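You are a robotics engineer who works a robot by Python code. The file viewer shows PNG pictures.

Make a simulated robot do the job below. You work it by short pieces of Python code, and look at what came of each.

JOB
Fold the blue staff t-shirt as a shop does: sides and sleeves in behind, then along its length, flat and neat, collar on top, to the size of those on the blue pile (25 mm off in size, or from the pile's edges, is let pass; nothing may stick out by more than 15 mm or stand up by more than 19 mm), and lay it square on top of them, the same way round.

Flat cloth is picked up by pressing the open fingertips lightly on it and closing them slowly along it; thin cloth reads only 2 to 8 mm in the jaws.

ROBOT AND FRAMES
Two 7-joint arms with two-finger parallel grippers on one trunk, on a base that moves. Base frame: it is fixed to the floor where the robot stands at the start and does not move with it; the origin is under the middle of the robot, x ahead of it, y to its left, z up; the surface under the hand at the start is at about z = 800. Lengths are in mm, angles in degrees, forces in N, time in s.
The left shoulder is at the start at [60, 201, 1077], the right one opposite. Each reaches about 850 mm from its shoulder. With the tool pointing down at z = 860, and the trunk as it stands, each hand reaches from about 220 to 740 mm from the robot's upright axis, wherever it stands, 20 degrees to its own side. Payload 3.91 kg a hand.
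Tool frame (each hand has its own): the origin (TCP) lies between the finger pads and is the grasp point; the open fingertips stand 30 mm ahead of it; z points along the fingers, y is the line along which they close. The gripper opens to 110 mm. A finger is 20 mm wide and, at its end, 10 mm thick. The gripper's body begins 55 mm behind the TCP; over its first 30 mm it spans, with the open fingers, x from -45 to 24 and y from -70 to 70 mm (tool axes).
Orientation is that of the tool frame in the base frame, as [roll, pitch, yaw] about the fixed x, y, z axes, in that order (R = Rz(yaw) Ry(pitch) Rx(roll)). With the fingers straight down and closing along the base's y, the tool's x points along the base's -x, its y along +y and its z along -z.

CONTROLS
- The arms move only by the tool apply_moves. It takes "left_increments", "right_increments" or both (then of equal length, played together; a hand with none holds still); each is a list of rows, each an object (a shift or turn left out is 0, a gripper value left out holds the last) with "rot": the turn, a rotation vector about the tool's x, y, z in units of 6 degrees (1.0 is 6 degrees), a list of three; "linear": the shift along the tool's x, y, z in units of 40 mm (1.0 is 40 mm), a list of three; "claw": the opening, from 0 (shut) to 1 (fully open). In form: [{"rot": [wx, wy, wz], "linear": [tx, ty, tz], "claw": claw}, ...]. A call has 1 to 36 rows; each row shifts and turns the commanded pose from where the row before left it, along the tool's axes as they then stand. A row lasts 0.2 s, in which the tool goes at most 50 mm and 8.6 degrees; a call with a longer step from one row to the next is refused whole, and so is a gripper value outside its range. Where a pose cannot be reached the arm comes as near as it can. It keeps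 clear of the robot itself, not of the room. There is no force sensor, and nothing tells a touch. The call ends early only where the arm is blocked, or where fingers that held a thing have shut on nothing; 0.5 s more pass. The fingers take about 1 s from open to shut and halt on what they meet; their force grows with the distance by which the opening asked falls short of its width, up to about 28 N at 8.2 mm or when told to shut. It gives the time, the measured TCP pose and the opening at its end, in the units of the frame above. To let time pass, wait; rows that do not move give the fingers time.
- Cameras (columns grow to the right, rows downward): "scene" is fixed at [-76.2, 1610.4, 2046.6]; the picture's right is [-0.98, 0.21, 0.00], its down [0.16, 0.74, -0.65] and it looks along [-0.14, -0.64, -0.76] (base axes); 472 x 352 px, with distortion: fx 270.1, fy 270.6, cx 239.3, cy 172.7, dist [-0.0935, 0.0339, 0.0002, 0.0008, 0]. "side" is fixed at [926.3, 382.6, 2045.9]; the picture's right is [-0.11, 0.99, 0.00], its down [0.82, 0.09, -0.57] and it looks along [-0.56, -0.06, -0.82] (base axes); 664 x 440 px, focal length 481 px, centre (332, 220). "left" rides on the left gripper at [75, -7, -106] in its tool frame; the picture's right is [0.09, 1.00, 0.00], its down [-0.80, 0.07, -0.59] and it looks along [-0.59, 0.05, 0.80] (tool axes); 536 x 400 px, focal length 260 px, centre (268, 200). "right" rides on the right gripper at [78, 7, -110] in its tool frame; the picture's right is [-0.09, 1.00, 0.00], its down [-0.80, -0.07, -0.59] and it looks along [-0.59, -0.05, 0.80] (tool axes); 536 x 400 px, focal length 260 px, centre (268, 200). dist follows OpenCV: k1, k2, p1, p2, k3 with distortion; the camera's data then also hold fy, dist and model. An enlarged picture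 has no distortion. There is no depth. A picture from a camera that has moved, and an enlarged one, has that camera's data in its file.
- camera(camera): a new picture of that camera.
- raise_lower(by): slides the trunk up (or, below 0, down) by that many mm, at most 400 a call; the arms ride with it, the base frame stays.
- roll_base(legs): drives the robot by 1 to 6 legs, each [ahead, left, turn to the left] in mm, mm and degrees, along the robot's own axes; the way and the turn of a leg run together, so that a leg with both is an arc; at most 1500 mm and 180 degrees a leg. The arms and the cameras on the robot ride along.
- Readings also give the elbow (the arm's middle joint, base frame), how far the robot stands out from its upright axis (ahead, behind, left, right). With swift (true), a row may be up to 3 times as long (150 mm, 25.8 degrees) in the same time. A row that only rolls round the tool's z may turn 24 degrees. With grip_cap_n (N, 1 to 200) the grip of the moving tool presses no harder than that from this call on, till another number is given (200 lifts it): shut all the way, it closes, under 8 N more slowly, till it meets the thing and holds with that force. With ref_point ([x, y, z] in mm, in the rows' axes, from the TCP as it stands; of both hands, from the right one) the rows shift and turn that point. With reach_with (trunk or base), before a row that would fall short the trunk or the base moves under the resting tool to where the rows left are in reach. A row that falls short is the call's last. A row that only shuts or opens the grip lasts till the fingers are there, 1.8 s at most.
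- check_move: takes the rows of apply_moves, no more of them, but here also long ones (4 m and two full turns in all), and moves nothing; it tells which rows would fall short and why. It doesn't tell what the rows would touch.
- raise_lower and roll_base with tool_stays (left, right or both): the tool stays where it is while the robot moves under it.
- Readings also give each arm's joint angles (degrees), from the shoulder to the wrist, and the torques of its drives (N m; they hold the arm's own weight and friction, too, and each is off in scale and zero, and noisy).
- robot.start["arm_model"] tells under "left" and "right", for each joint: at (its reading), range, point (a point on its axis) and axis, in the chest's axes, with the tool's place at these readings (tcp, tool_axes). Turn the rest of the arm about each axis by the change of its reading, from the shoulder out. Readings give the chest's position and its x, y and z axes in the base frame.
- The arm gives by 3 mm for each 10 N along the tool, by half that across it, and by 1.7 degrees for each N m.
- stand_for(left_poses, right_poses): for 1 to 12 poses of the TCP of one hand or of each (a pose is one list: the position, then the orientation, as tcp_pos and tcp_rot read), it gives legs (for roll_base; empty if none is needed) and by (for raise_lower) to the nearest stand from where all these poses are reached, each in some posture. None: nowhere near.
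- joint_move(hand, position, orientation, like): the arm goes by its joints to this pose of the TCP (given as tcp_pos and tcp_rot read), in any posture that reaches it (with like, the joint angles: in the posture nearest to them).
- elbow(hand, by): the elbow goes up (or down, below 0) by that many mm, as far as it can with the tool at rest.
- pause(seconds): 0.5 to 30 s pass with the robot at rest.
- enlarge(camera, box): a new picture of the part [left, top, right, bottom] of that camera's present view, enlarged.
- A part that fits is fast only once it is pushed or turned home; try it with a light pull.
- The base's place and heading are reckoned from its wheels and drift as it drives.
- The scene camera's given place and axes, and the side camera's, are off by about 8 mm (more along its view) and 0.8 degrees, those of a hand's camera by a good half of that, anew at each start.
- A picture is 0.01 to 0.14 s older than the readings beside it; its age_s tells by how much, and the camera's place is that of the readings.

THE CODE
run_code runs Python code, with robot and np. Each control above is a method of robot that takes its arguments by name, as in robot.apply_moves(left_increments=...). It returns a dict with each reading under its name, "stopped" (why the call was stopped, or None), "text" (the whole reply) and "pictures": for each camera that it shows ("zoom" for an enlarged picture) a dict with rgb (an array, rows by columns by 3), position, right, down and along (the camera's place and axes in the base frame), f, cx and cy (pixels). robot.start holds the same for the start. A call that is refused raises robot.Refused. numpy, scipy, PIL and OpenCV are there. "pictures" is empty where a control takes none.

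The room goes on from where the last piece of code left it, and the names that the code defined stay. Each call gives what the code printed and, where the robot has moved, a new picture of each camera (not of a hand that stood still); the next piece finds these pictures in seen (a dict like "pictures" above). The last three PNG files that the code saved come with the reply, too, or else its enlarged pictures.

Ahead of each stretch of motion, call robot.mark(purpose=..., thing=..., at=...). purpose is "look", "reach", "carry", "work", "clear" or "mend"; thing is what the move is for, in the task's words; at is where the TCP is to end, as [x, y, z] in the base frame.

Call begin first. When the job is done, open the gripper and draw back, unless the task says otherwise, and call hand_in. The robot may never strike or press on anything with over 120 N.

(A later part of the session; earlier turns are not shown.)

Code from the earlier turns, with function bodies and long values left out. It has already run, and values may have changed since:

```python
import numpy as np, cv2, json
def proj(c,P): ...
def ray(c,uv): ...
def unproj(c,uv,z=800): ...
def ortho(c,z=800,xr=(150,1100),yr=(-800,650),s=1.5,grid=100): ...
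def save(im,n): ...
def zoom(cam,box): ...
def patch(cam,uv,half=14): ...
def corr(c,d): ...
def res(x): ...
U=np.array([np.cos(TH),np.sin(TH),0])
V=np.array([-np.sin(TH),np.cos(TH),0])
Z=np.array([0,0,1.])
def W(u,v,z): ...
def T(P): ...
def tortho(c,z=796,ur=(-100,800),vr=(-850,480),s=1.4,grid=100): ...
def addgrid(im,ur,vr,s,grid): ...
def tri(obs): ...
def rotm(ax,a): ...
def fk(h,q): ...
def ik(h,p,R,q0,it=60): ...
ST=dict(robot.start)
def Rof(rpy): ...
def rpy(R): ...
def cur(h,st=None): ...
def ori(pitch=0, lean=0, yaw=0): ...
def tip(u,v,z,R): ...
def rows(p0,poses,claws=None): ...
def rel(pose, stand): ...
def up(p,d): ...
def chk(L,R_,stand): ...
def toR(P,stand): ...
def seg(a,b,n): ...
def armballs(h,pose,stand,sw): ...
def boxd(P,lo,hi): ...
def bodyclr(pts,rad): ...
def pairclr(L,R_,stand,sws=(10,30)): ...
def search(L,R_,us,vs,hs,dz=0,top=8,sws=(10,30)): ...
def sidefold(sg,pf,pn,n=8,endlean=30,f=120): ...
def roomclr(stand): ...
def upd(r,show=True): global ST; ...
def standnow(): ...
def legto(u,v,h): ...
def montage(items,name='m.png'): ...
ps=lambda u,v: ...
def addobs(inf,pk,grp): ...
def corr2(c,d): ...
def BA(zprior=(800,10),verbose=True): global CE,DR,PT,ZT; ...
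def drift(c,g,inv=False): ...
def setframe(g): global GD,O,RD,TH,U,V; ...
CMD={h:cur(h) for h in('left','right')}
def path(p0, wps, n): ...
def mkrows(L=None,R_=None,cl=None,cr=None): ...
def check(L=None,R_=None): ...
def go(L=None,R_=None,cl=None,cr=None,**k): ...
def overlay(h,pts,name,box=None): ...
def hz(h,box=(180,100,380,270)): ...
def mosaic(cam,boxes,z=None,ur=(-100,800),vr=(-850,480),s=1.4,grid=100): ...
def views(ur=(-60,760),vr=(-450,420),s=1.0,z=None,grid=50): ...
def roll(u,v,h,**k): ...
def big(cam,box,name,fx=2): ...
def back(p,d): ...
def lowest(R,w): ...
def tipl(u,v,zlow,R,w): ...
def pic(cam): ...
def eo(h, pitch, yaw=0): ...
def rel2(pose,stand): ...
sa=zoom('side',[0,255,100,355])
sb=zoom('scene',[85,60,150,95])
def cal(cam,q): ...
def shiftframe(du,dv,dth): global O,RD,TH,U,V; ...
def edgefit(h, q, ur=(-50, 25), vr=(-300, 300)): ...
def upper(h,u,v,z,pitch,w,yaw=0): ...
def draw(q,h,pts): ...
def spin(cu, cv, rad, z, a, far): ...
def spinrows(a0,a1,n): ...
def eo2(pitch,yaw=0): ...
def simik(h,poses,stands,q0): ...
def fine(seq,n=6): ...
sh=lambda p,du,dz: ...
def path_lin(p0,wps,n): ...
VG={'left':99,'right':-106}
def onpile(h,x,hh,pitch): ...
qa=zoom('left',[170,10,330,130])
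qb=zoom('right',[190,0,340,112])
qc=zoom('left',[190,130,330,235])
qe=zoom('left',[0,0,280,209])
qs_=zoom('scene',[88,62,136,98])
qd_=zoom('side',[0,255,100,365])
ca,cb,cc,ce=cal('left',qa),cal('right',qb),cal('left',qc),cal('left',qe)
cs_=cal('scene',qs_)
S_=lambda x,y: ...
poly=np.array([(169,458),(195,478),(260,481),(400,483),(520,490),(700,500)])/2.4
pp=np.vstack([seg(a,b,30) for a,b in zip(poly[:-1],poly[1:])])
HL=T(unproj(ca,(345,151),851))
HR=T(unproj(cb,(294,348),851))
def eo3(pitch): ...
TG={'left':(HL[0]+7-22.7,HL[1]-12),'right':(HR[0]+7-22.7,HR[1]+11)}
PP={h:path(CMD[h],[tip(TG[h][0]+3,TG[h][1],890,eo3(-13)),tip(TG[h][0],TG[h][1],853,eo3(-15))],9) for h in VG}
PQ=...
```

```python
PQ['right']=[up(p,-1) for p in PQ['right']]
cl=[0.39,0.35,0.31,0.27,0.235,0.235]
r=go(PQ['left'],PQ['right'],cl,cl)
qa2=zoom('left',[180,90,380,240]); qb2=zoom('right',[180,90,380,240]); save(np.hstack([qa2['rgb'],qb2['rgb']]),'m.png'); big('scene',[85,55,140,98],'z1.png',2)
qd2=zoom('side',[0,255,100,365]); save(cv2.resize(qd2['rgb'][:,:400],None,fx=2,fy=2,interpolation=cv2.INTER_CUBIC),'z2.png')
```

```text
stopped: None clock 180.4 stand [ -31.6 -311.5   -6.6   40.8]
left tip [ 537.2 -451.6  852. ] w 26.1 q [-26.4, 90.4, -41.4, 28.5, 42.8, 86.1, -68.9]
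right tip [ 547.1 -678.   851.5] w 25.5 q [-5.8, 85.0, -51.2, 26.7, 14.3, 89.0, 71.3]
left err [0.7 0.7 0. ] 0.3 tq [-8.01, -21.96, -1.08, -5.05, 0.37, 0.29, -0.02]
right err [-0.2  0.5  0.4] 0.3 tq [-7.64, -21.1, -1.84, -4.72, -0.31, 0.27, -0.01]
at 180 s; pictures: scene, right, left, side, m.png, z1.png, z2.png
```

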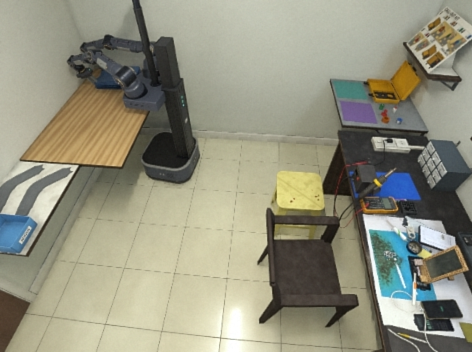

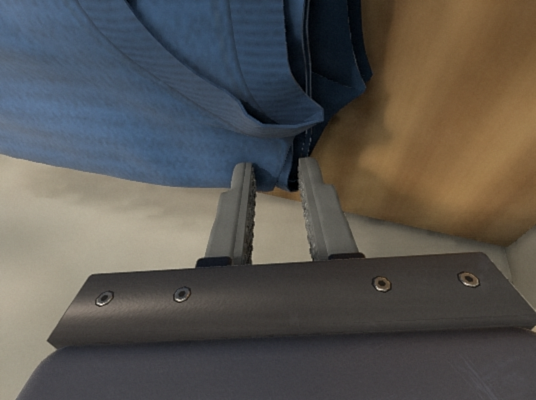

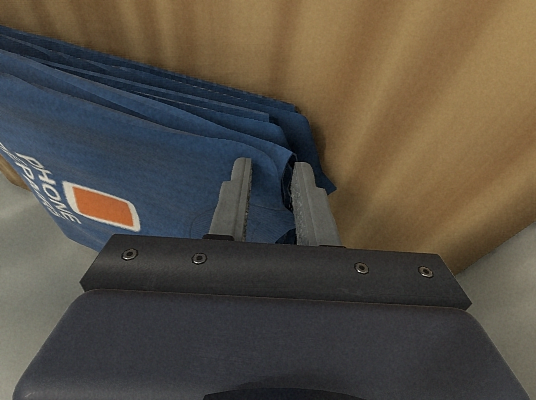

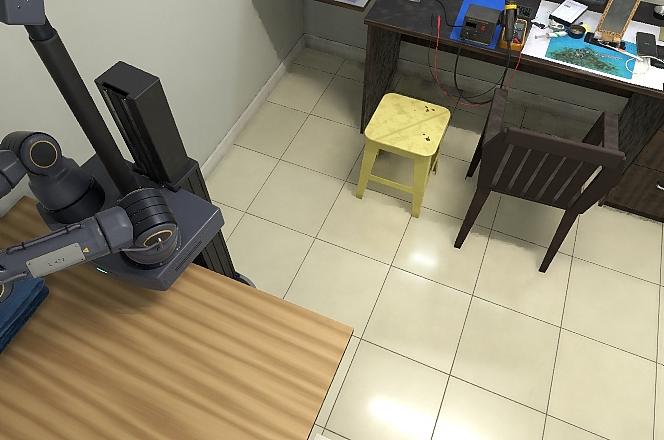

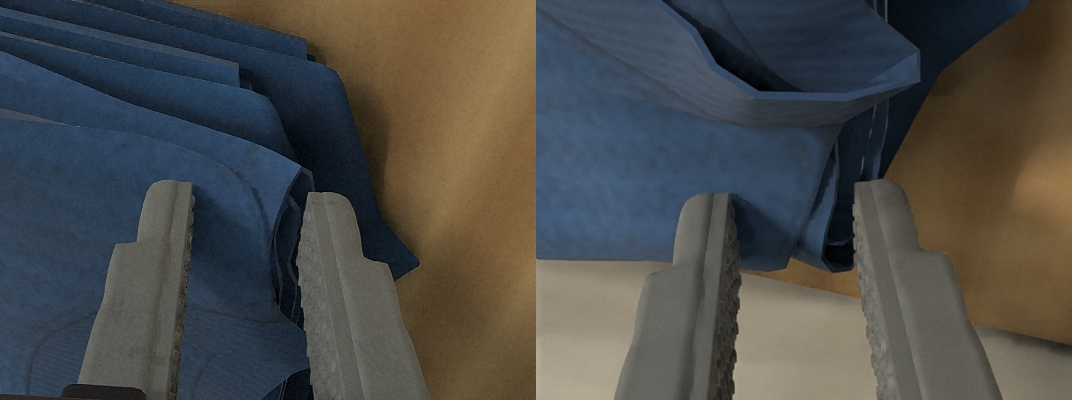

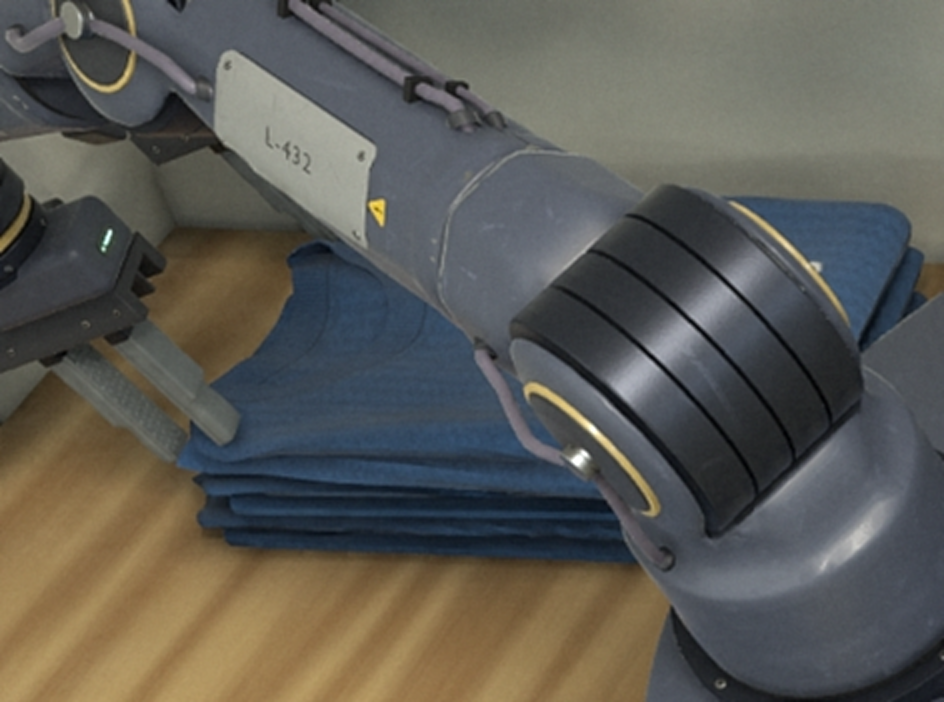

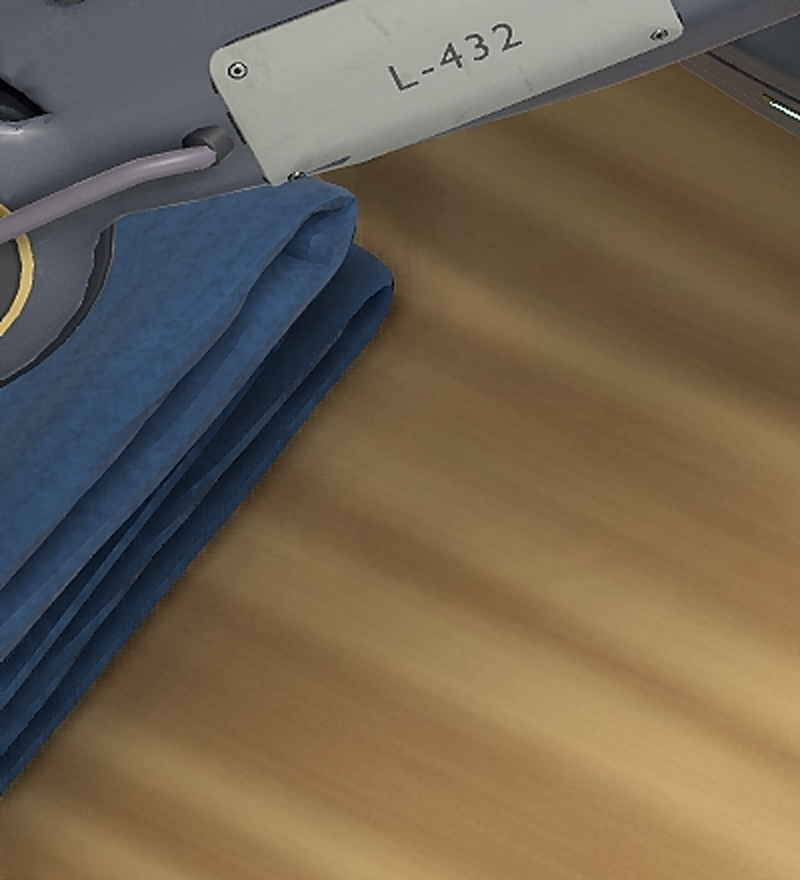

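```python
u0_,v0_=TG['right']
R_=[tip(u0_,v0_,850.4,eo3(-17)),tip(u0_,v0_,849.8,eo3(-14)),tip(u0_+1,v0_,849.8,eo3(-14)),tip(u0_+2,v0_,849.9,eo3(-15)),tip(u0_+3,v0_,850,eo3(-16)),tip(u0_+3.2,v0_,850.1,eo3(-17))]
r=go(None,R_,None,[0.235,0.235,0.2,0.165,0.165,0.165])
qb2=zoom('right',[180,90,380,240]); save(qb2['rgb'],'m.png')
```

```text
stopped: None clock 181.8 stand [ -31.6 -311.5   -6.6   40.8]
left tip [ 537.  -451.8  852.3] w 26.1 q [-26.4, 90.4, -41.4, 28.6, 42.8, 86.0, -68.9]
right tip [ 550.4 -677.7  851.2] w 16.5 q [-8.0, 82.5, -50.8, 33.3, 14.7, 82.7, 71.1]
left err [0.5 0.6 0.3] 0.2 tq [-7.77, -21.71, -1.22, -5.35, 0.33, 0.33, 0.0]
right err [-0.3  0.7  1.1] 0.2 tq [-7.27, -20.19, -2.19, -5.0, -0.34, 0.31, 0.01]
at 182 s; pictures: scene, right, side, m.png
```

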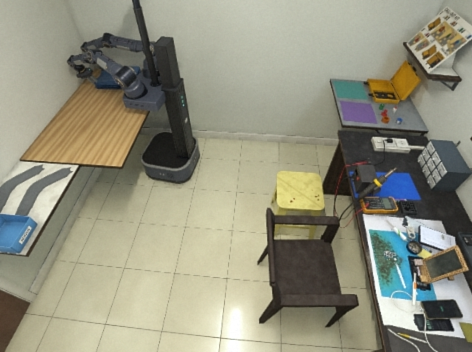

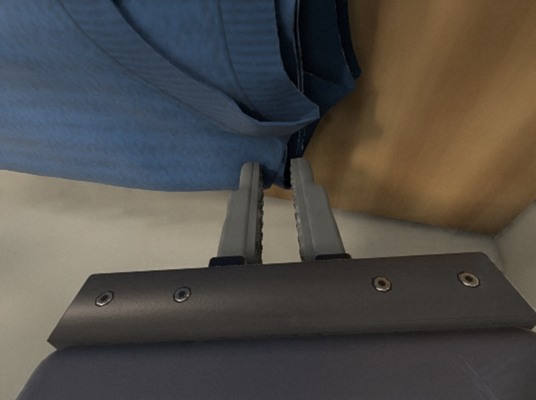

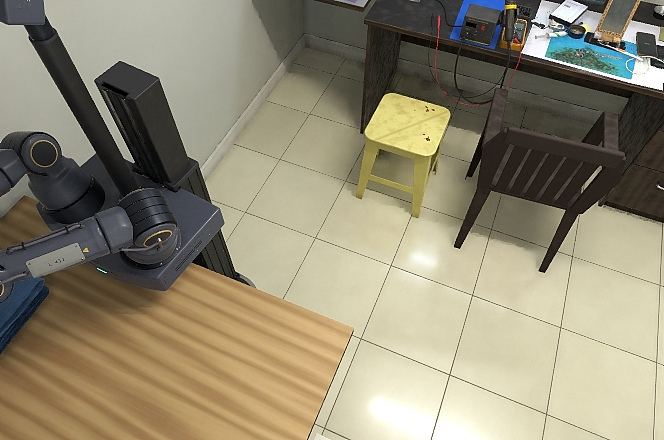

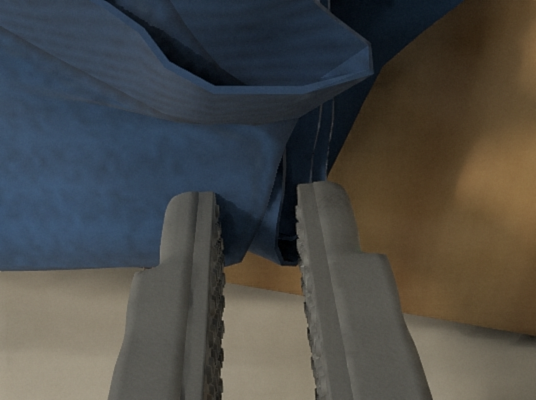

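```python
PP={}
for h,v in(('left',-440),('right',-640)):
    p=CMD[h]; a=[sh(p,1.5,2),sh(p,3,7),sh(p,3.5,18)]
    PP[h]=a+path(a[-1],[tip(520,T(p[0])[1]+4,930,eo3(-8)),tip(400,v,1060,eo3(0))],11)
cl_l=[None]*4+[0.5,0.8]+[1]*8
check(PP['left'],PP['right'])
if robot.check_move(**mkrows(PP['left'],PP['right']))['text'].startswith('every'):
    robot.mark(purpose='clear',thing='blue staff t-shirt on the blue pile',at=[float(x) for x in PP['left'][-1][0]])
    r=go(PP['left'],PP['right'],cl_l,cl_l); print(T(ST['right_elbow']))
    qL=pic('left'); qR=pic('right')
    save(np.hstack([tortho(cal(h,q),z=857,ur=(170,620),vr=(-760,-390),s=0.7,grid=50) for h,q in(('left',qL),('right',qR))]),'t1.png'); big('scene',[85,55,150,100],'z1.png',2)
```

```text
left_increments max step 27.1 4.0
right_increments max step 28.4 2.8
every row is in reach
stopped: None clock 185.2 stand [ -31.6 -311.5   -6.6   41.2]
left tip [ 400.3 -439.  1060. ] w 109.9 q [-69.1, 51.1, -55.0, 86.6, 35.3, 64.8, -72.3]
right tip [ 400.2 -639.3 1060.6] w 109.9 q [-51.5, 39.5, -70.0, 95.1, 6.6, 60.6, 67.4]
left err [ 0.2  1.1 -0. ] 0.2 tq [-4.27, -12.5, -2.43, -5.65, 0.15, 0.04, 0.0]
right err [0.3 0.7 0.6] 0.3 tq [-4.28, -7.74, -2.12, -5.78, -0.23, 0.03, 0.0]
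[ 141.08892462 -465.09529519 1420.        ]
at 185 s; pictures: scene, right, left, side, t1.png, z1.png
```

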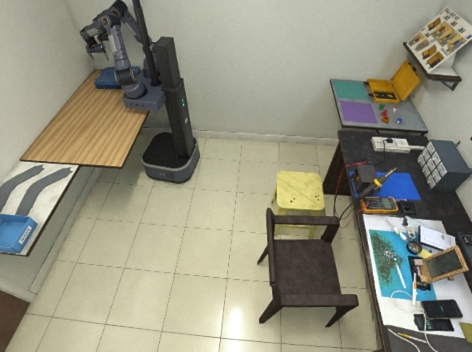

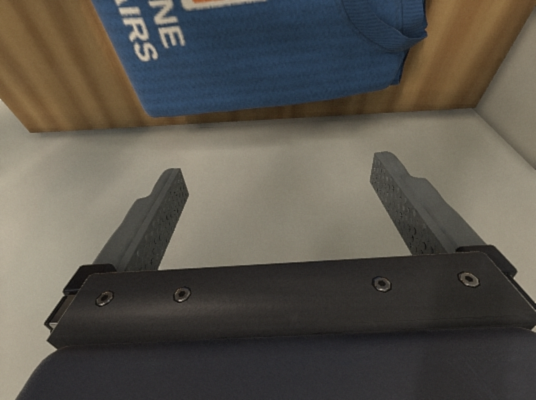

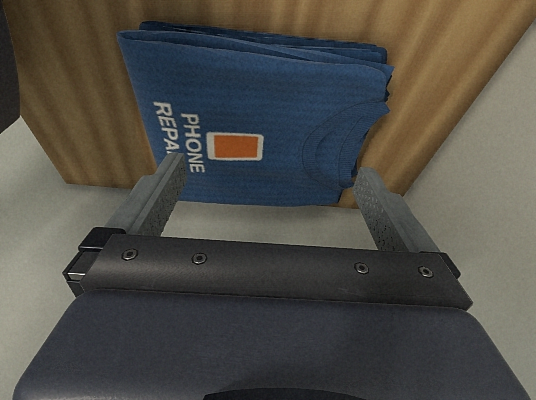

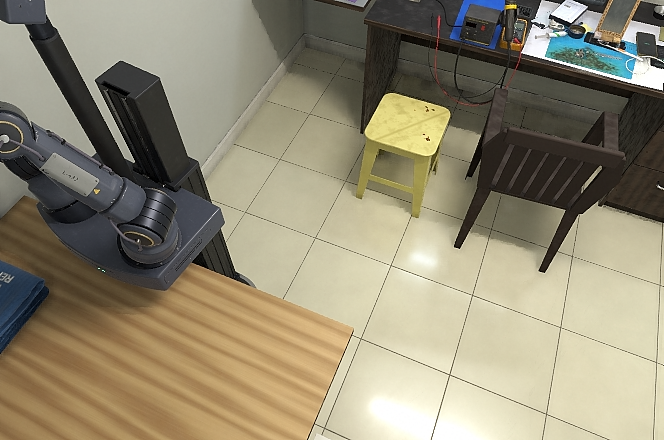

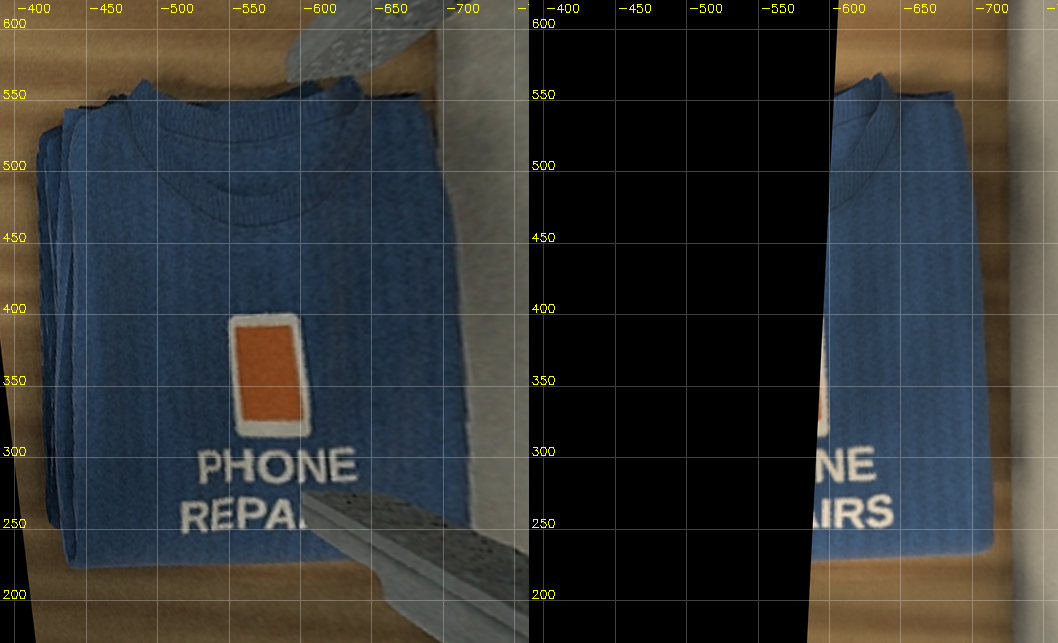

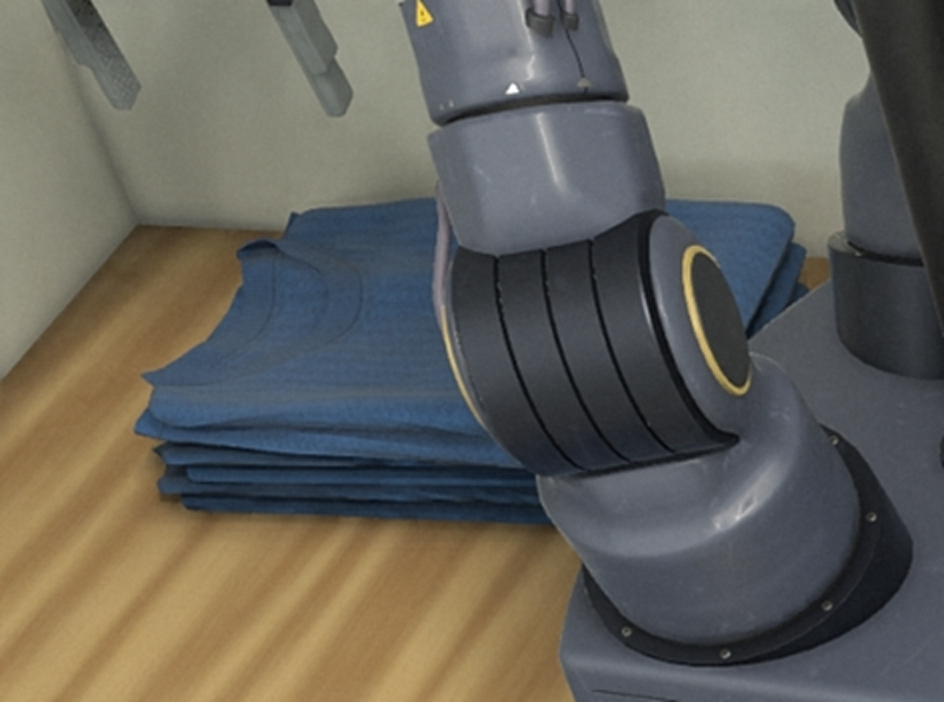

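```python
ZL=[cal('left',zoom('left',b)) for b in([100,10,270,137],[240,20,410,147],[150,100,300,212],[250,100,400,212])]
ZR=[cal('right',zoom('right',b)) for b in([80,0,270,142],[250,0,440,142])]
ZS_=[cal('scene',zoom('scene',b)) for b in([88,58,148,102],)]; ZD=[cal('side',zoom('side',[0,255,100,365]))]
ur=(215,580); vr=(-725,-425); s_=0.5
def mos(cs,z_):
    out=None
    for c in cs:
        im=tortho(c,z=z_,ur=ur,vr=vr,s=s_,grid=0); m=cv2.erode((im.sum(2)>0).astype(np.uint8),np.ones((5,5)))>0
        if out is None: out=np.zeros_like(im)
        out[m]=im[m]
    g=out.astype(np.float32).mean(2); m=g>0
    return cv2.GaussianBlur(g,(0,0),1.2)-cv2.GaussianBlur(g,(0,0),6),cv2.erode(m.astype(np.uint8),np.ones((25,25)))>0
def sweep(A,B,win=14):
    zs=np.arange(840,885,1.0); S=[]
    for z_ in zs:
        a,ma=mos(A,z_); b,mb=mos(B,z_); G=lambda x:cv2.GaussianBlur(x,(0,0),win)
        S.append(np.where(ma&mb,G(a*b)/np.sqrt(G(a*a)*G(b*b)+1e-6),-1))
    S=np.array(S); return zs[S.argmax(0)],S.max(0)
for n,A,B in(('left/right',ZL,ZR),('left/side',ZL,ZD),('left/scene',ZL,ZS_)):
    H,Q=sweep(A,B); print(n); print('    ',' '.join('%4d'%v for v in range(-445,-716,-25)))
    for u in range(555,225,-25):
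        row=[(H[int((ur[1]-u)/s_),int((vr[1]-v)/s_)],Q[int((ur[1]-u)/s_),int((vr[1]-v)/s_)]) for v in range(-445,-716,-25)]
        if any(q>0.45 for _,q in row): print(u,' ',' '.join('%4d'%z_ if q>0.45 else '   .' for z_,q in row))
save(np.vstack([np.hstack([ZL[0]['rgb'],ZL[1]['rgb']]),np.hstack([ZR[0]['rgb'],ZR[1]['rgb']])]),'m.png')
```

```text
left/right
     -445 -470 -495 -520 -545 -570 -595 -620 -645 -670 -695
555      .    .    .    .    .    .    .    .    .  857    .
530      .    .    .    .    .    .    .  862    .  858    .
505      .    .    .    .    .    .    .    .  857  857    .
480      .    .    .    .    .    .    .    .  857    .    .
455      .    .    .    .    .    .    .    .  858  863    .
430      .    .    .    .    .    .    .  862  860  865    .
405      .    .    .    .    .    .    .    .  860  866    .
355      .    .    .    .    .    .    .    .  864  866    .
330      .    .    .    .    .    .    .  868  867  866    .
305      .    .    .    .    .    .    .  868  867  865    .
280      .    .    .    .    .    .  869    .    .    .    .
left/side
     -445 -470 -495 -520 -545 -570 -595 -620 -645 -670 -695
355    858    .    .    .    .    .    .    .    .    .    .
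330    856    .    .    .    .    .    .    .    .    .    .
305    858    .    .    .    .    .    .    .    .    .    .
280    857    .    .    .    .    .    .    .    .    .    .
255    863    .  866  862    .    .    .    .    .    .    .
230    863    .    .    .    .    .    .    .    .    .    .
left/scene
     -445 -470 -495 -520 -545 -570 -595 -620 -645 -670 -695
555      .    .    .    .  847    .    .    .    .    .  841
480      .    .    .    .    .  849    .    .  859    .    .
430    857    .  857    .  844    .    .    .    .    .    .
405      .    .    .    .    .  879    .    .    .    .    .
355    863    .    .    .    .    .    .    .    .    .    .
280      .    .    .    .    .    .    .    .    .    .  866
at 185 s; pictures: m.png
```

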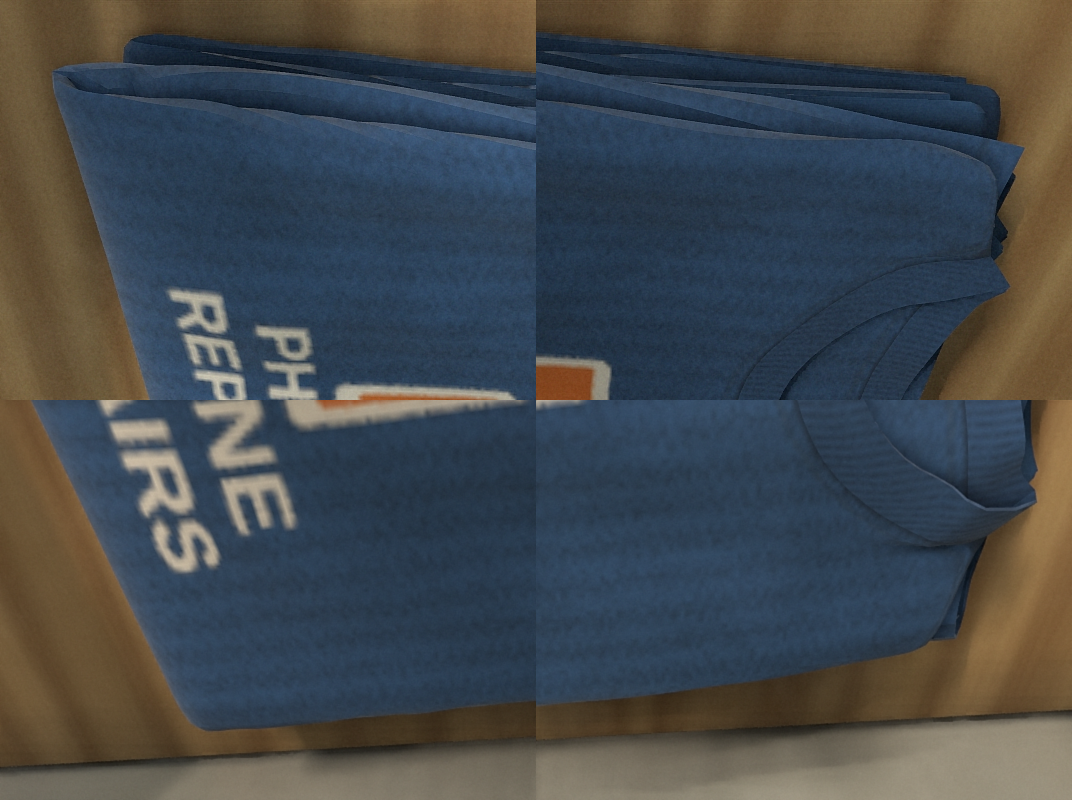

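```python
def sil(c,z_,vs,ur=(180,260)):
    out=[]
    for v in vs:
        us=np.arange(ur[0],ur[1],0.25); uv=proj(c,np.array([W(u,v,z_) for u in us])).astype(np.float32)
        px=cv2.remap(c['rgb'],uv[None,:,0]-.5,uv[None,:,1]-.5,cv2.INTER_LINEAR)[0].astype(int); b=px[:,2]-px[:,0]
        i=np.argmax(b>5); out.append(float(us[i]) if b.max()>5 else None)
    return out
vs=[-475,-500,-530,-560,-590]
print('pile near edge (side)',sil(cal('side',sa),828,vs)); print('shirt near edge (side)',sil(ZD[0],854,vs))
print('shirt near edge (left)',sil(ZL[0],854,vs),'(right)',sil(ZR[0],854,[-610,-640,-670,-700]))
print('pile near edge, right end (scene)',sil(cal('scene',sb),826,[-500,-560,-620,-680]))
for n,o in(('tip L',[(ZL[1],(1009-536,290)),(cal('scene',zoom('scene',[85,55,150,100])),(141/2,375/2))]),):
    P,e=tri(o); print(n,T(P).round(1),e)
print('tip L',T(unproj(ZL[1],(473,290),854)).round(1),'tip R',T(unproj(ZR[1],(1035-536,101),853)).round(1),'pile tip R',[T(unproj(ZR[1],(1038-536,70),zz)).round(1) for zz in(820,826)])
print('hem R',T(unproj(ZR[1],(958-536,238),851)).round(1),'shoulder R',T(unproj(ZR[1],(928-536,242),859)).round(1),'hem L',T(unproj(ZL[1],(1024-536,148),851)).round(1),'shoulder L',T(unproj(ZL[1],(995-536,172),858)).round(1))
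```

```text
pile near edge (side) [214.25, 214.0, 214.25, 215.25, 217.0]
shirt near edge (side) [219.25, 219.5, 219.25, 219.75, 220.75]
shirt near edge (left) [222.25, 223.0, 223.5, 224.25, None] (right) [227.25, 228.5, 229.5, 230.75]
pile near edge, right end (scene) [204.25, 204.5, 207.25, 217.5]
tip L [ 565.2 -493.6  854.2] [array([-5.1,  1.1]), array([-1.7,  0.1])]
tip L [ 567.3 -492.9  854. ] tip R [ 571.5 -636.3  853. ] pile tip R [array([ 585.9, -635.3,  820. ]), array([ 582.7, -633.6,  826. ])]
hem R [ 560.3 -690.   851. ] shoulder R [ 543.8 -687.2  859. ] hem L [ 547.3 -437.2  851. ] shoulder L [ 537.1 -444.5  858. ]
at 185 s; pictures: 419_zoom.png
```

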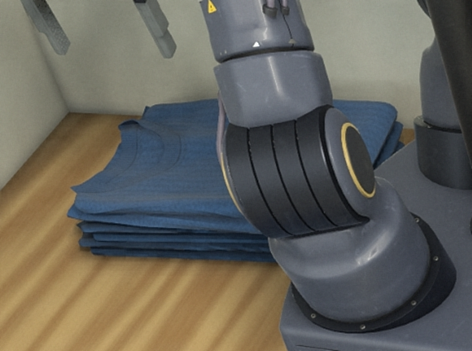

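```python
v_=-686
A=path(CMD['right'],[tip(520,v_+10,935,eo3(-8)),tip(546,v_,885,eo3(-12)),tip(545,v_,851.2,eo3(-13))],14)
B=[tip(u,v_,z_,eo3(p_)) for u,z_,p_ in((544.5,851.2,-14),(543.5,851.1,-15),(542.2,851,-16.5),(541,850.9,-18),(539.6,850.8,-19.5),(538.3,850.7,-21),(538,850.7,-21))]
check(None,A+B)
if robot.check_move(**mkrows(None,A+B))['text'].startswith('every'):
    robot.mark(purpose='mend',thing='right hem corner of the blue staff t-shirt, showing past the shoulder',at=[float(x) for x in B[-1][0]])
    r=go(None,A,None,0.42)
    i1=zoom('right',[180,90,380,240])['rgb']
    if not r['stopped'] and abs(cur('right')[0][2]-CMD['right'][0][2])<2.5:
        r=go(None,B,None,[0.38,0.34,0.30,0.26,0.225,0.19,0.19])
    save(np.hstack([i1,zoom('right',[180,90,380,240])['rgb']]),'m.png'); big('scene',[85,55,150,100],'z1.png',2)
```

```text
right_increments max step 23.6 1.5
every row is in reach
stopped: None clock 188.4 stand [ -31.6 -311.5   -6.6   41.2]
left tip [ 399.9 -439.2 1060. ] w 109.9 q [-69.2, 51.0, -55.0, 86.8, 35.2, 64.8, -72.2]
right tip [ 544.7 -685.4  851.3] w 46.4 q [-10.4, 79.1, -51.1, 42.4, 15.7, 74.8, 69.6]
left err [-0.2  0.9 -0. ] 0.2 tq [-4.28, -12.46, -2.69, -5.68, 0.17, -0.05, -0.02]
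right err [-0.2  0.6  0.1] 0.3 tq [-6.73, -19.41, -2.14, -4.68, -0.26, 0.11, -0.05]
stopped: None clock 190.0 stand [ -31.6 -311.5   -6.6   41.2]
left tip [ 399.9 -439.2 1059.9] w 109.9 q [-69.2, 51.0, -55.0, 86.8, 35.2, 64.8, -72.2]
right tip [ 537.6 -685.6  851.4] w 20.6 q [-6.0, 84.0, -51.4, 29.6, 14.0, 87.9, 70.4]
left err [-0.2  0.9 -0.1] 0.2 tq [-4.17, -12.79, -2.72, -5.7, 0.19, -0.04, -0.01]
right err [-0.4  0.4  0.7] 0.3 tq [-7.86, -20.7, -1.81, -4.65, -0.32, 0.32, -0.07]
at 190 s; pictures: scene, right, side, m.png, z1.png
```

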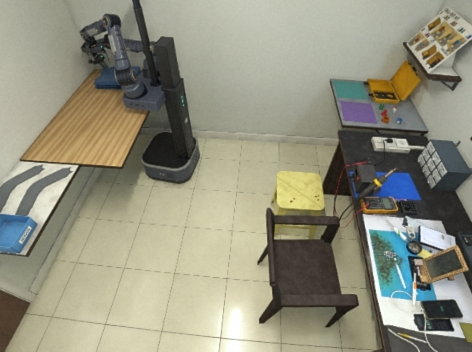

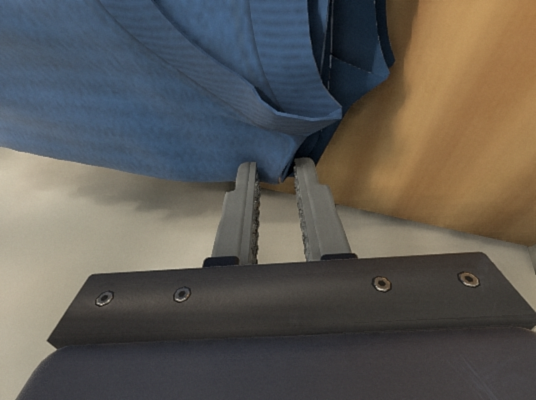

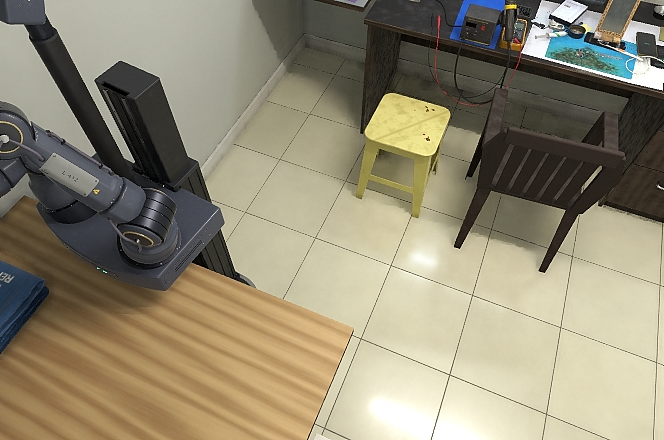

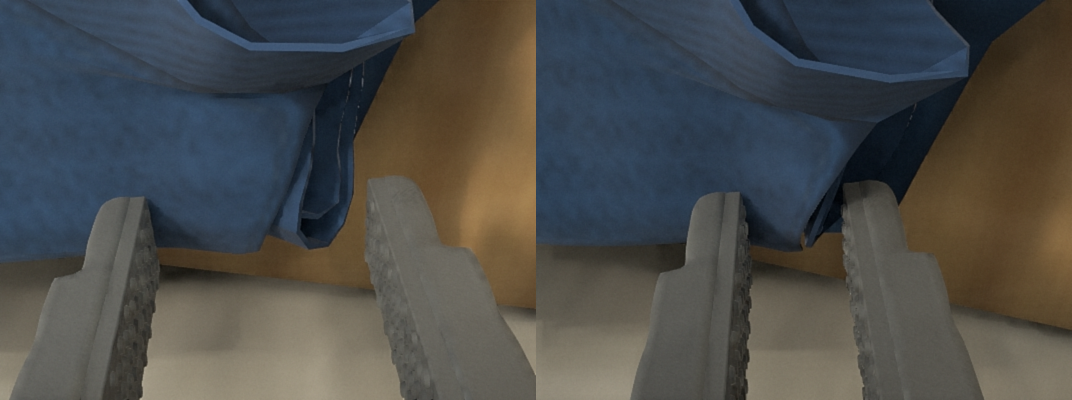

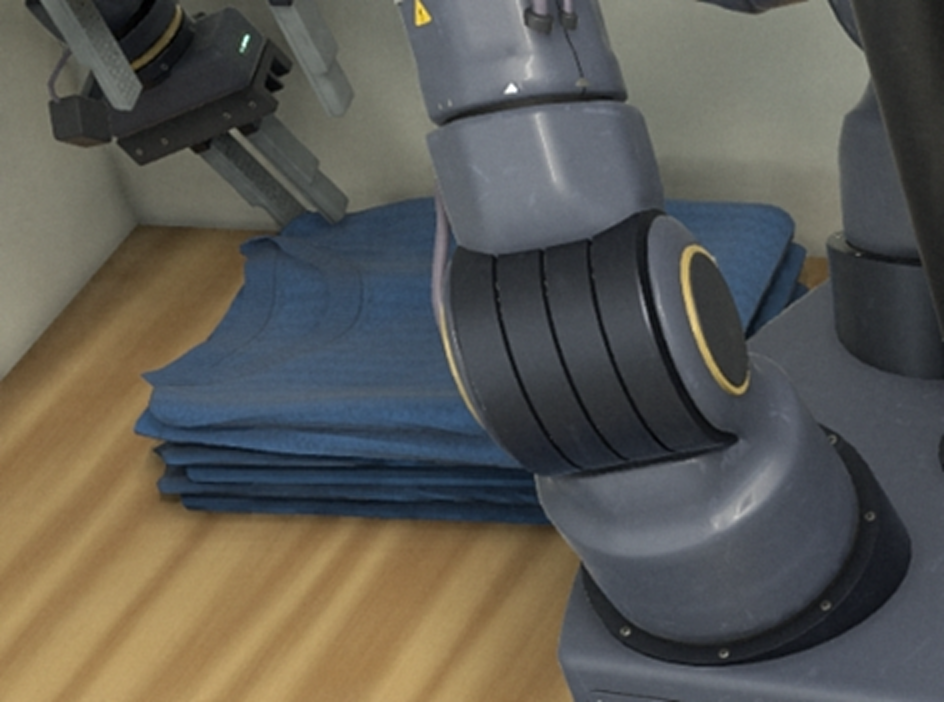

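```python
p=CMD['right']; a=[sh(p,1.5,2),sh(p,3.5,7),sh(p,4.5,18)]
R_=a+path(a[-1],[tip(520,-680,930,eo3(-8)),tip(430,-640,1060,eo3(0))],11)
robot.mark(purpose='clear',thing='blue staff t-shirt on the blue pile',at=[float(x) for x in R_[-1][0]])
r=go(None,R_,None,[None]*4+[0.5,0.8]+[1]*8)
ZL=[cal('left',zoom('left',b)) for b in([100,10,270,137],[240,20,410,147],[150,100,300,212],[250,100,400,212])]
ZR=[cal('right',zoom('right',b)) for b in([60,0,250,142],[230,0,420,142])]
def mos2(cs,z_):
    out=None
    for c in cs:
        im=tortho(c,z=z_,ur=(190,600),vr=(-740,-410),s=0.6,grid=0); m=cv2.erode((im.sum(2)>0).astype(np.uint8),np.ones((5,5)))>0
        if out is None: out=np.zeros_like(im)
        out[m]=im[m]
    return addgrid(out,(190,600),(-740,-410),0.6,50)
save(np.hstack([mos2(ZL,855),mos2(ZR,855)]),'t1.png'); big('scene',[85,55,150,100],'z1.png',2)
qb=zoom('right',[330,10,440,110]); save(qb['rgb'],'m.png')
H,Q=sweep(ZL,ZR); print('    ',' '.join('%4d'%v for v in range(-595,-716,-15)))
for u in range(555,225,-20):
    row=[(H[int((ur[1]-u)/s_),int((vr[1]-v)/s_)],Q[int((ur[1]-u)/s_),int((vr[1]-v)/s_)]) for v in range(-595,-716,-15)]
    if any(q>0.45 for _,q in row): print(u,' ',' '.join('%4d'%z_ if q>0.45 else '   .' for z_,q in row))
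print('near edge',sil(ZL[0],854,[-475,-530,-560]),sil(ZR[0],854,[-610,-640,-670,-700]))
```

```text
stopped: None clock 193.4 stand [ -31.6 -311.5   -6.6   41. ]
left tip [ 400.1 -439.1 1059.9] w 109.9 q [-69.0, 51.1, -55.0, 86.6, 35.2, 64.9, -72.3]
right tip [ 430.2 -639.5 1060.4] w 109.6 q [-46.3, 42.4, -65.9, 88.3, 7.8, 63.1, 68.0]
left err [ 0.   1.  -0.1] 0.2 tq [-4.54, -12.96, -2.77, -5.45, 0.18, -0.11, -0.01]
right err [0.2 0.5 0.4] 0.2 tq [-4.44, -8.98, -2.06, -6.13, -0.15, 0.03, -0.02]
     -595 -610 -625 -640 -655 -670 -685 -700 -715
555      .    .    .    .    .  843    .    .    .
535      .    .  866  867    .    .    .    .    .
515      .    .  861  858  857    .    .    .    .
495      .    .  859  858  856    .    .    .    .
475      .    .  860  858  857    .    .    .    .
455      .    .  860  858    .  864    .    .    .
435      .    .  861  859  862  865    .    .    .
415      .    .    .  860  862  866    .    .    .
395      .    .    .  861    .    .    .    .    .
375      .  864    .    .    .    .    .    .    .
355      .  868    .    .    .    .    .    .    .
335      .  869    .    .    .    .    .    .    .
315    869  869  867  867    .    .    .    .    .
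295    869  869  868  867  866    .    .    .    .
275      .    .    .    .    .    .    .  863  862
255    863  849    .    .    .    .    .    .    .
near edge [222.25, 223.5, 224.25] [227.5, 228.5, 229.5, 230.5]
at 193 s; pictures: scene, right, side, t1.png, z1.png, m.png
```

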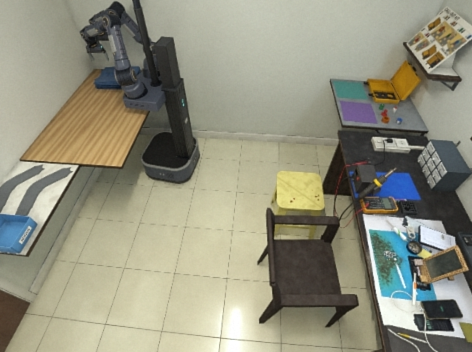

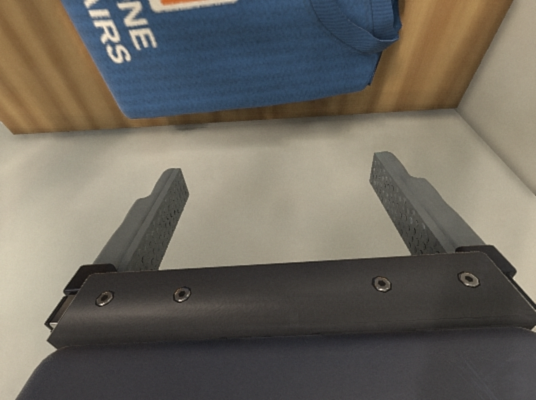

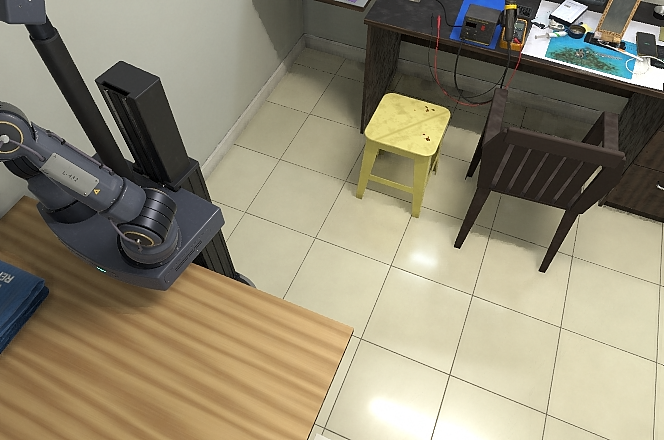

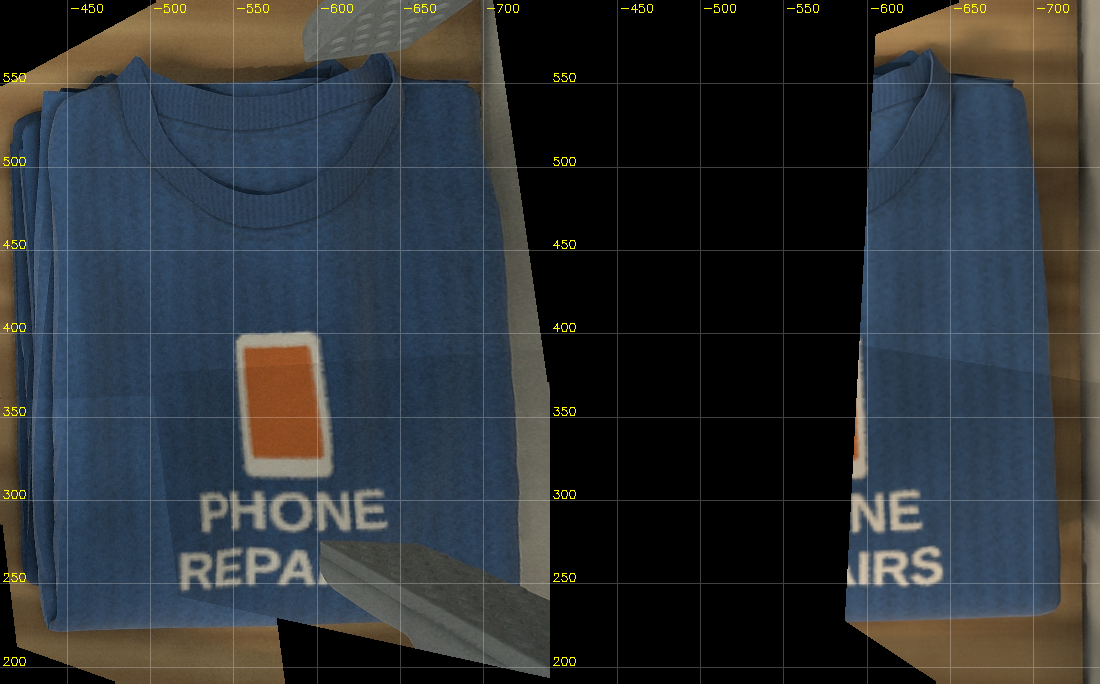

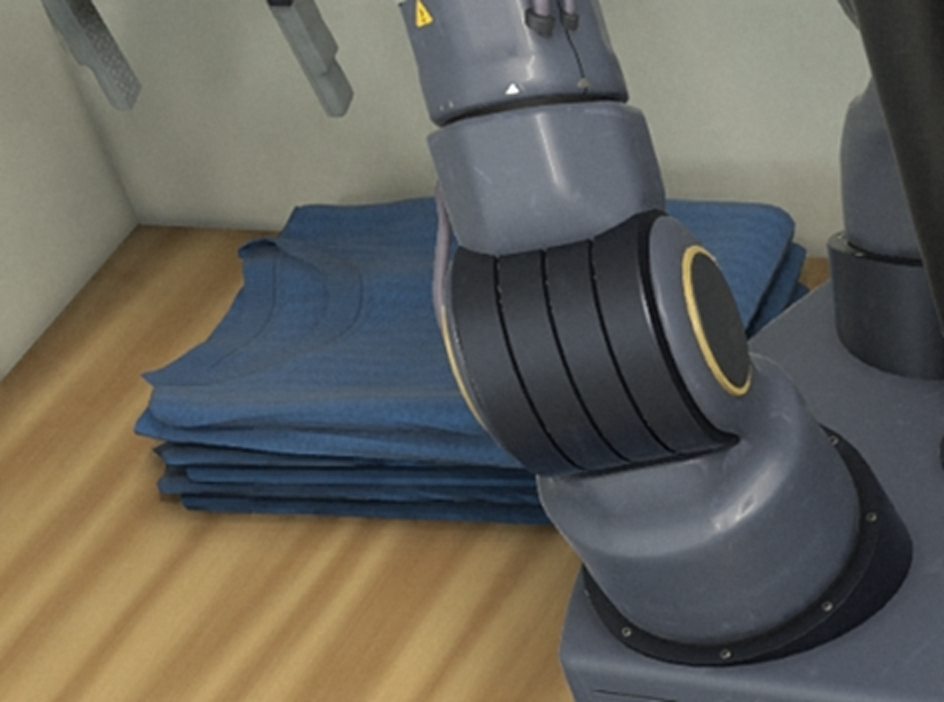

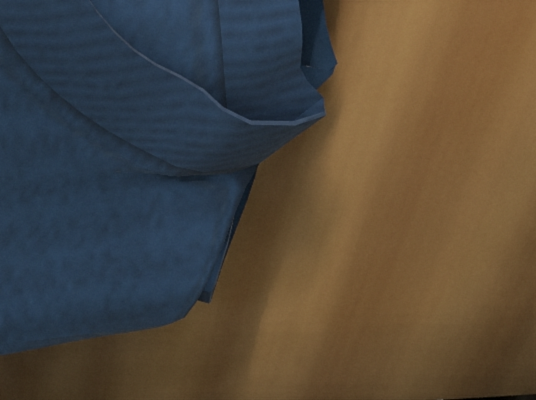

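```python
from PIL import Image
r1 = robot.camera(camera="side")
r2 = robot.camera(camera="scene")
r3 = robot.camera(camera="left")
def pic(r,name):
    p=r["pictures"]
    return p[name] if name in p else list(p.values())[0]
Image.fromarray(pic(r1,"side")["rgb"]).resize((1328,880),Image.LANCZOS).save("final_side.png")
Image.fromarray(pic(r2,"scene")["rgb"]).resize((944,704),Image.LANCZOS).save("final_scene.png")
Image.fromarray(pic(r3,"left")["rgb"]).resize((1072,800),Image.LANCZOS).save("final_left.png")
print(r3["text"][:1500])
```

```text
taken
at 193 s; pictures: final_side.png, final_scene.png, final_left.png
```

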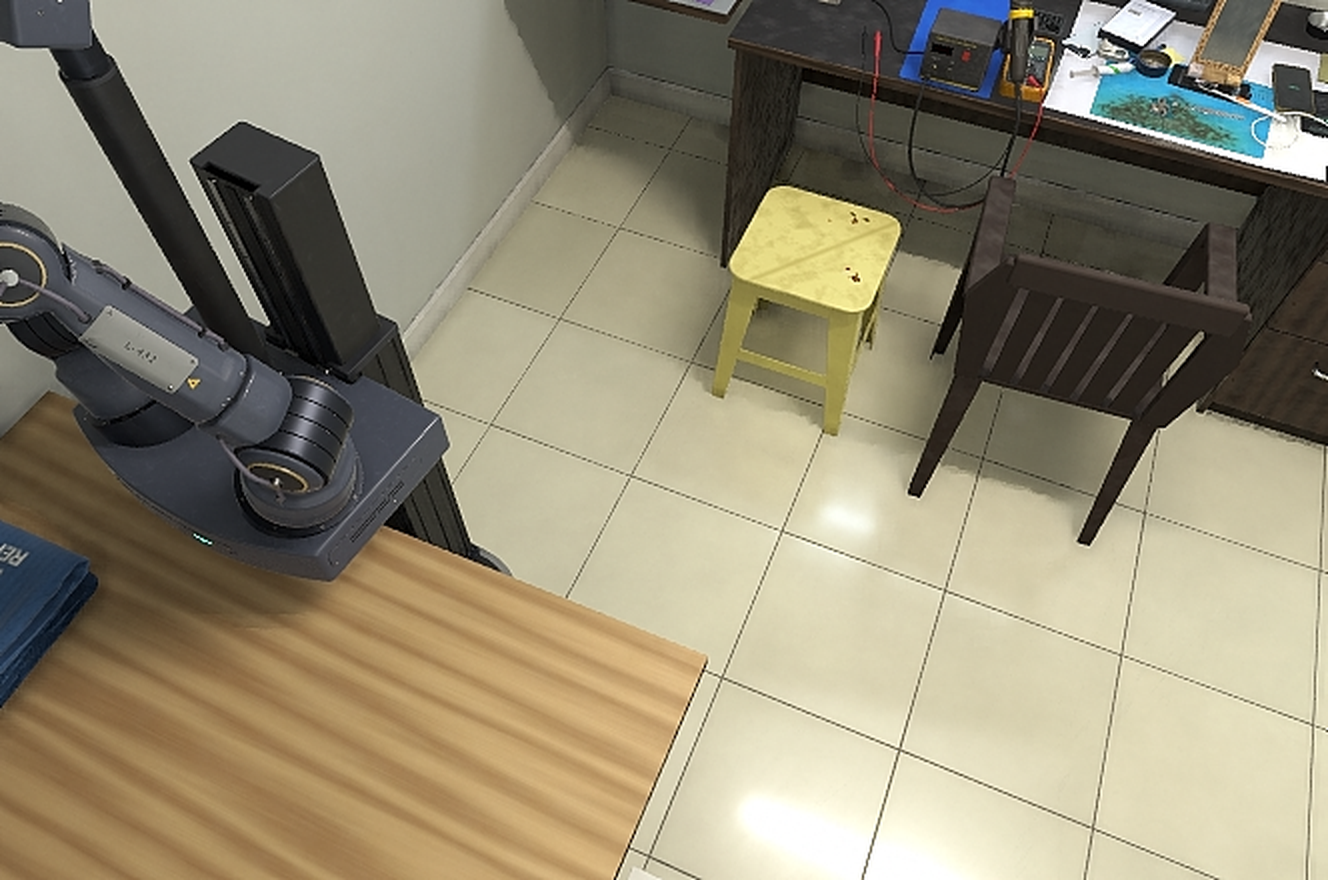

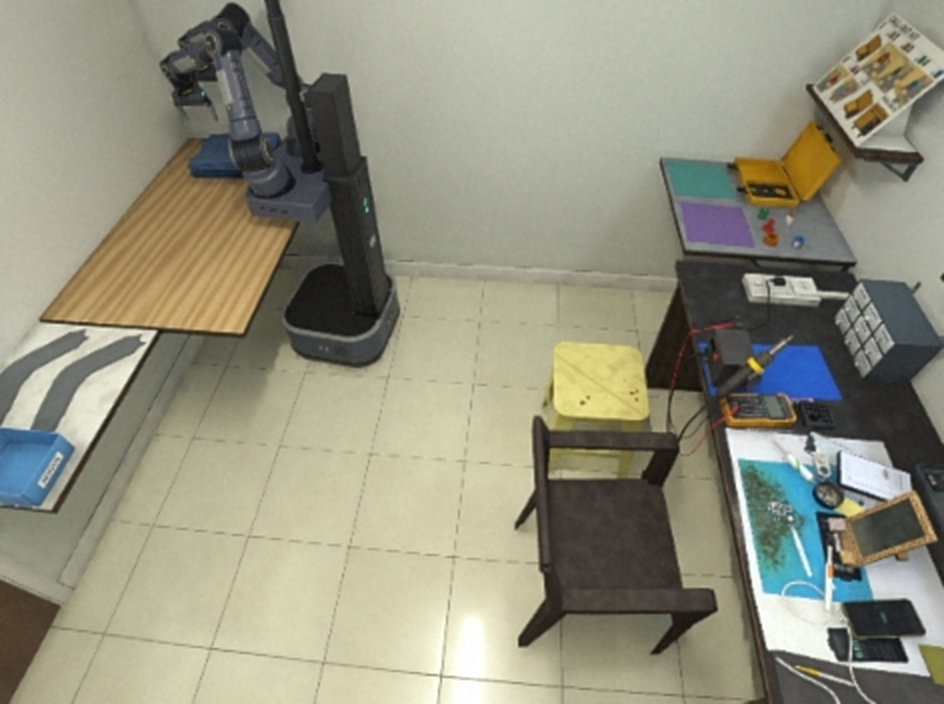

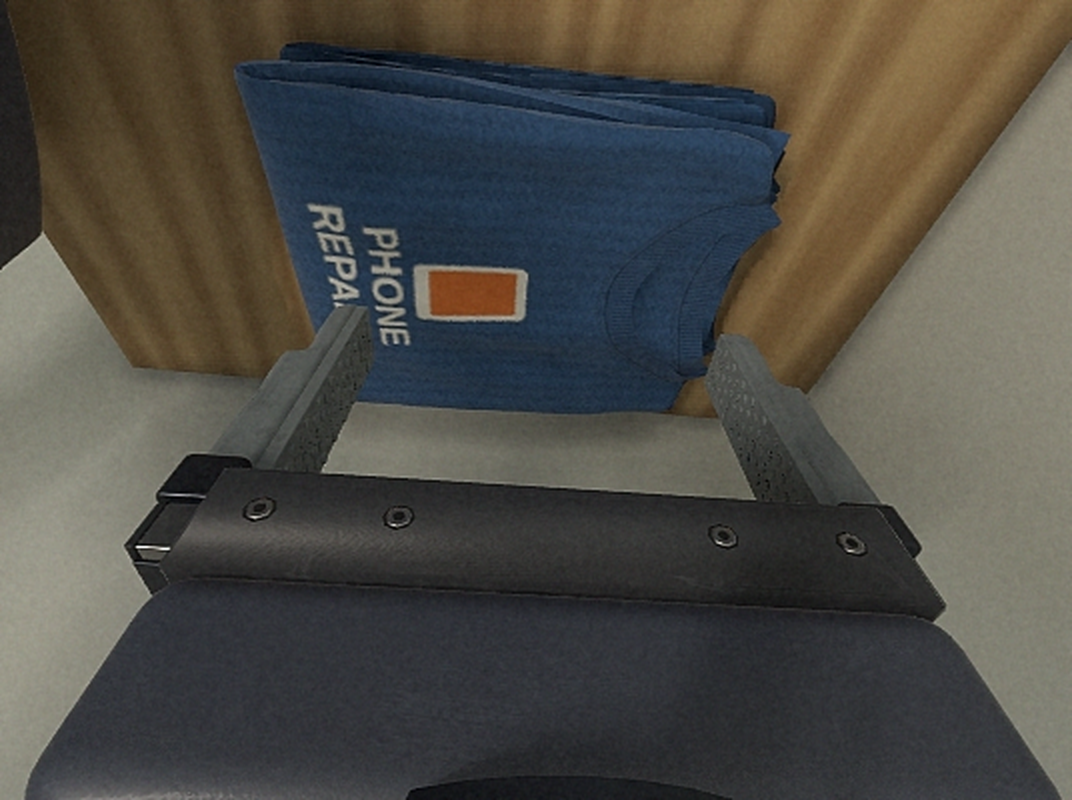

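Request:
hand_in()

```text
Handed in.
```

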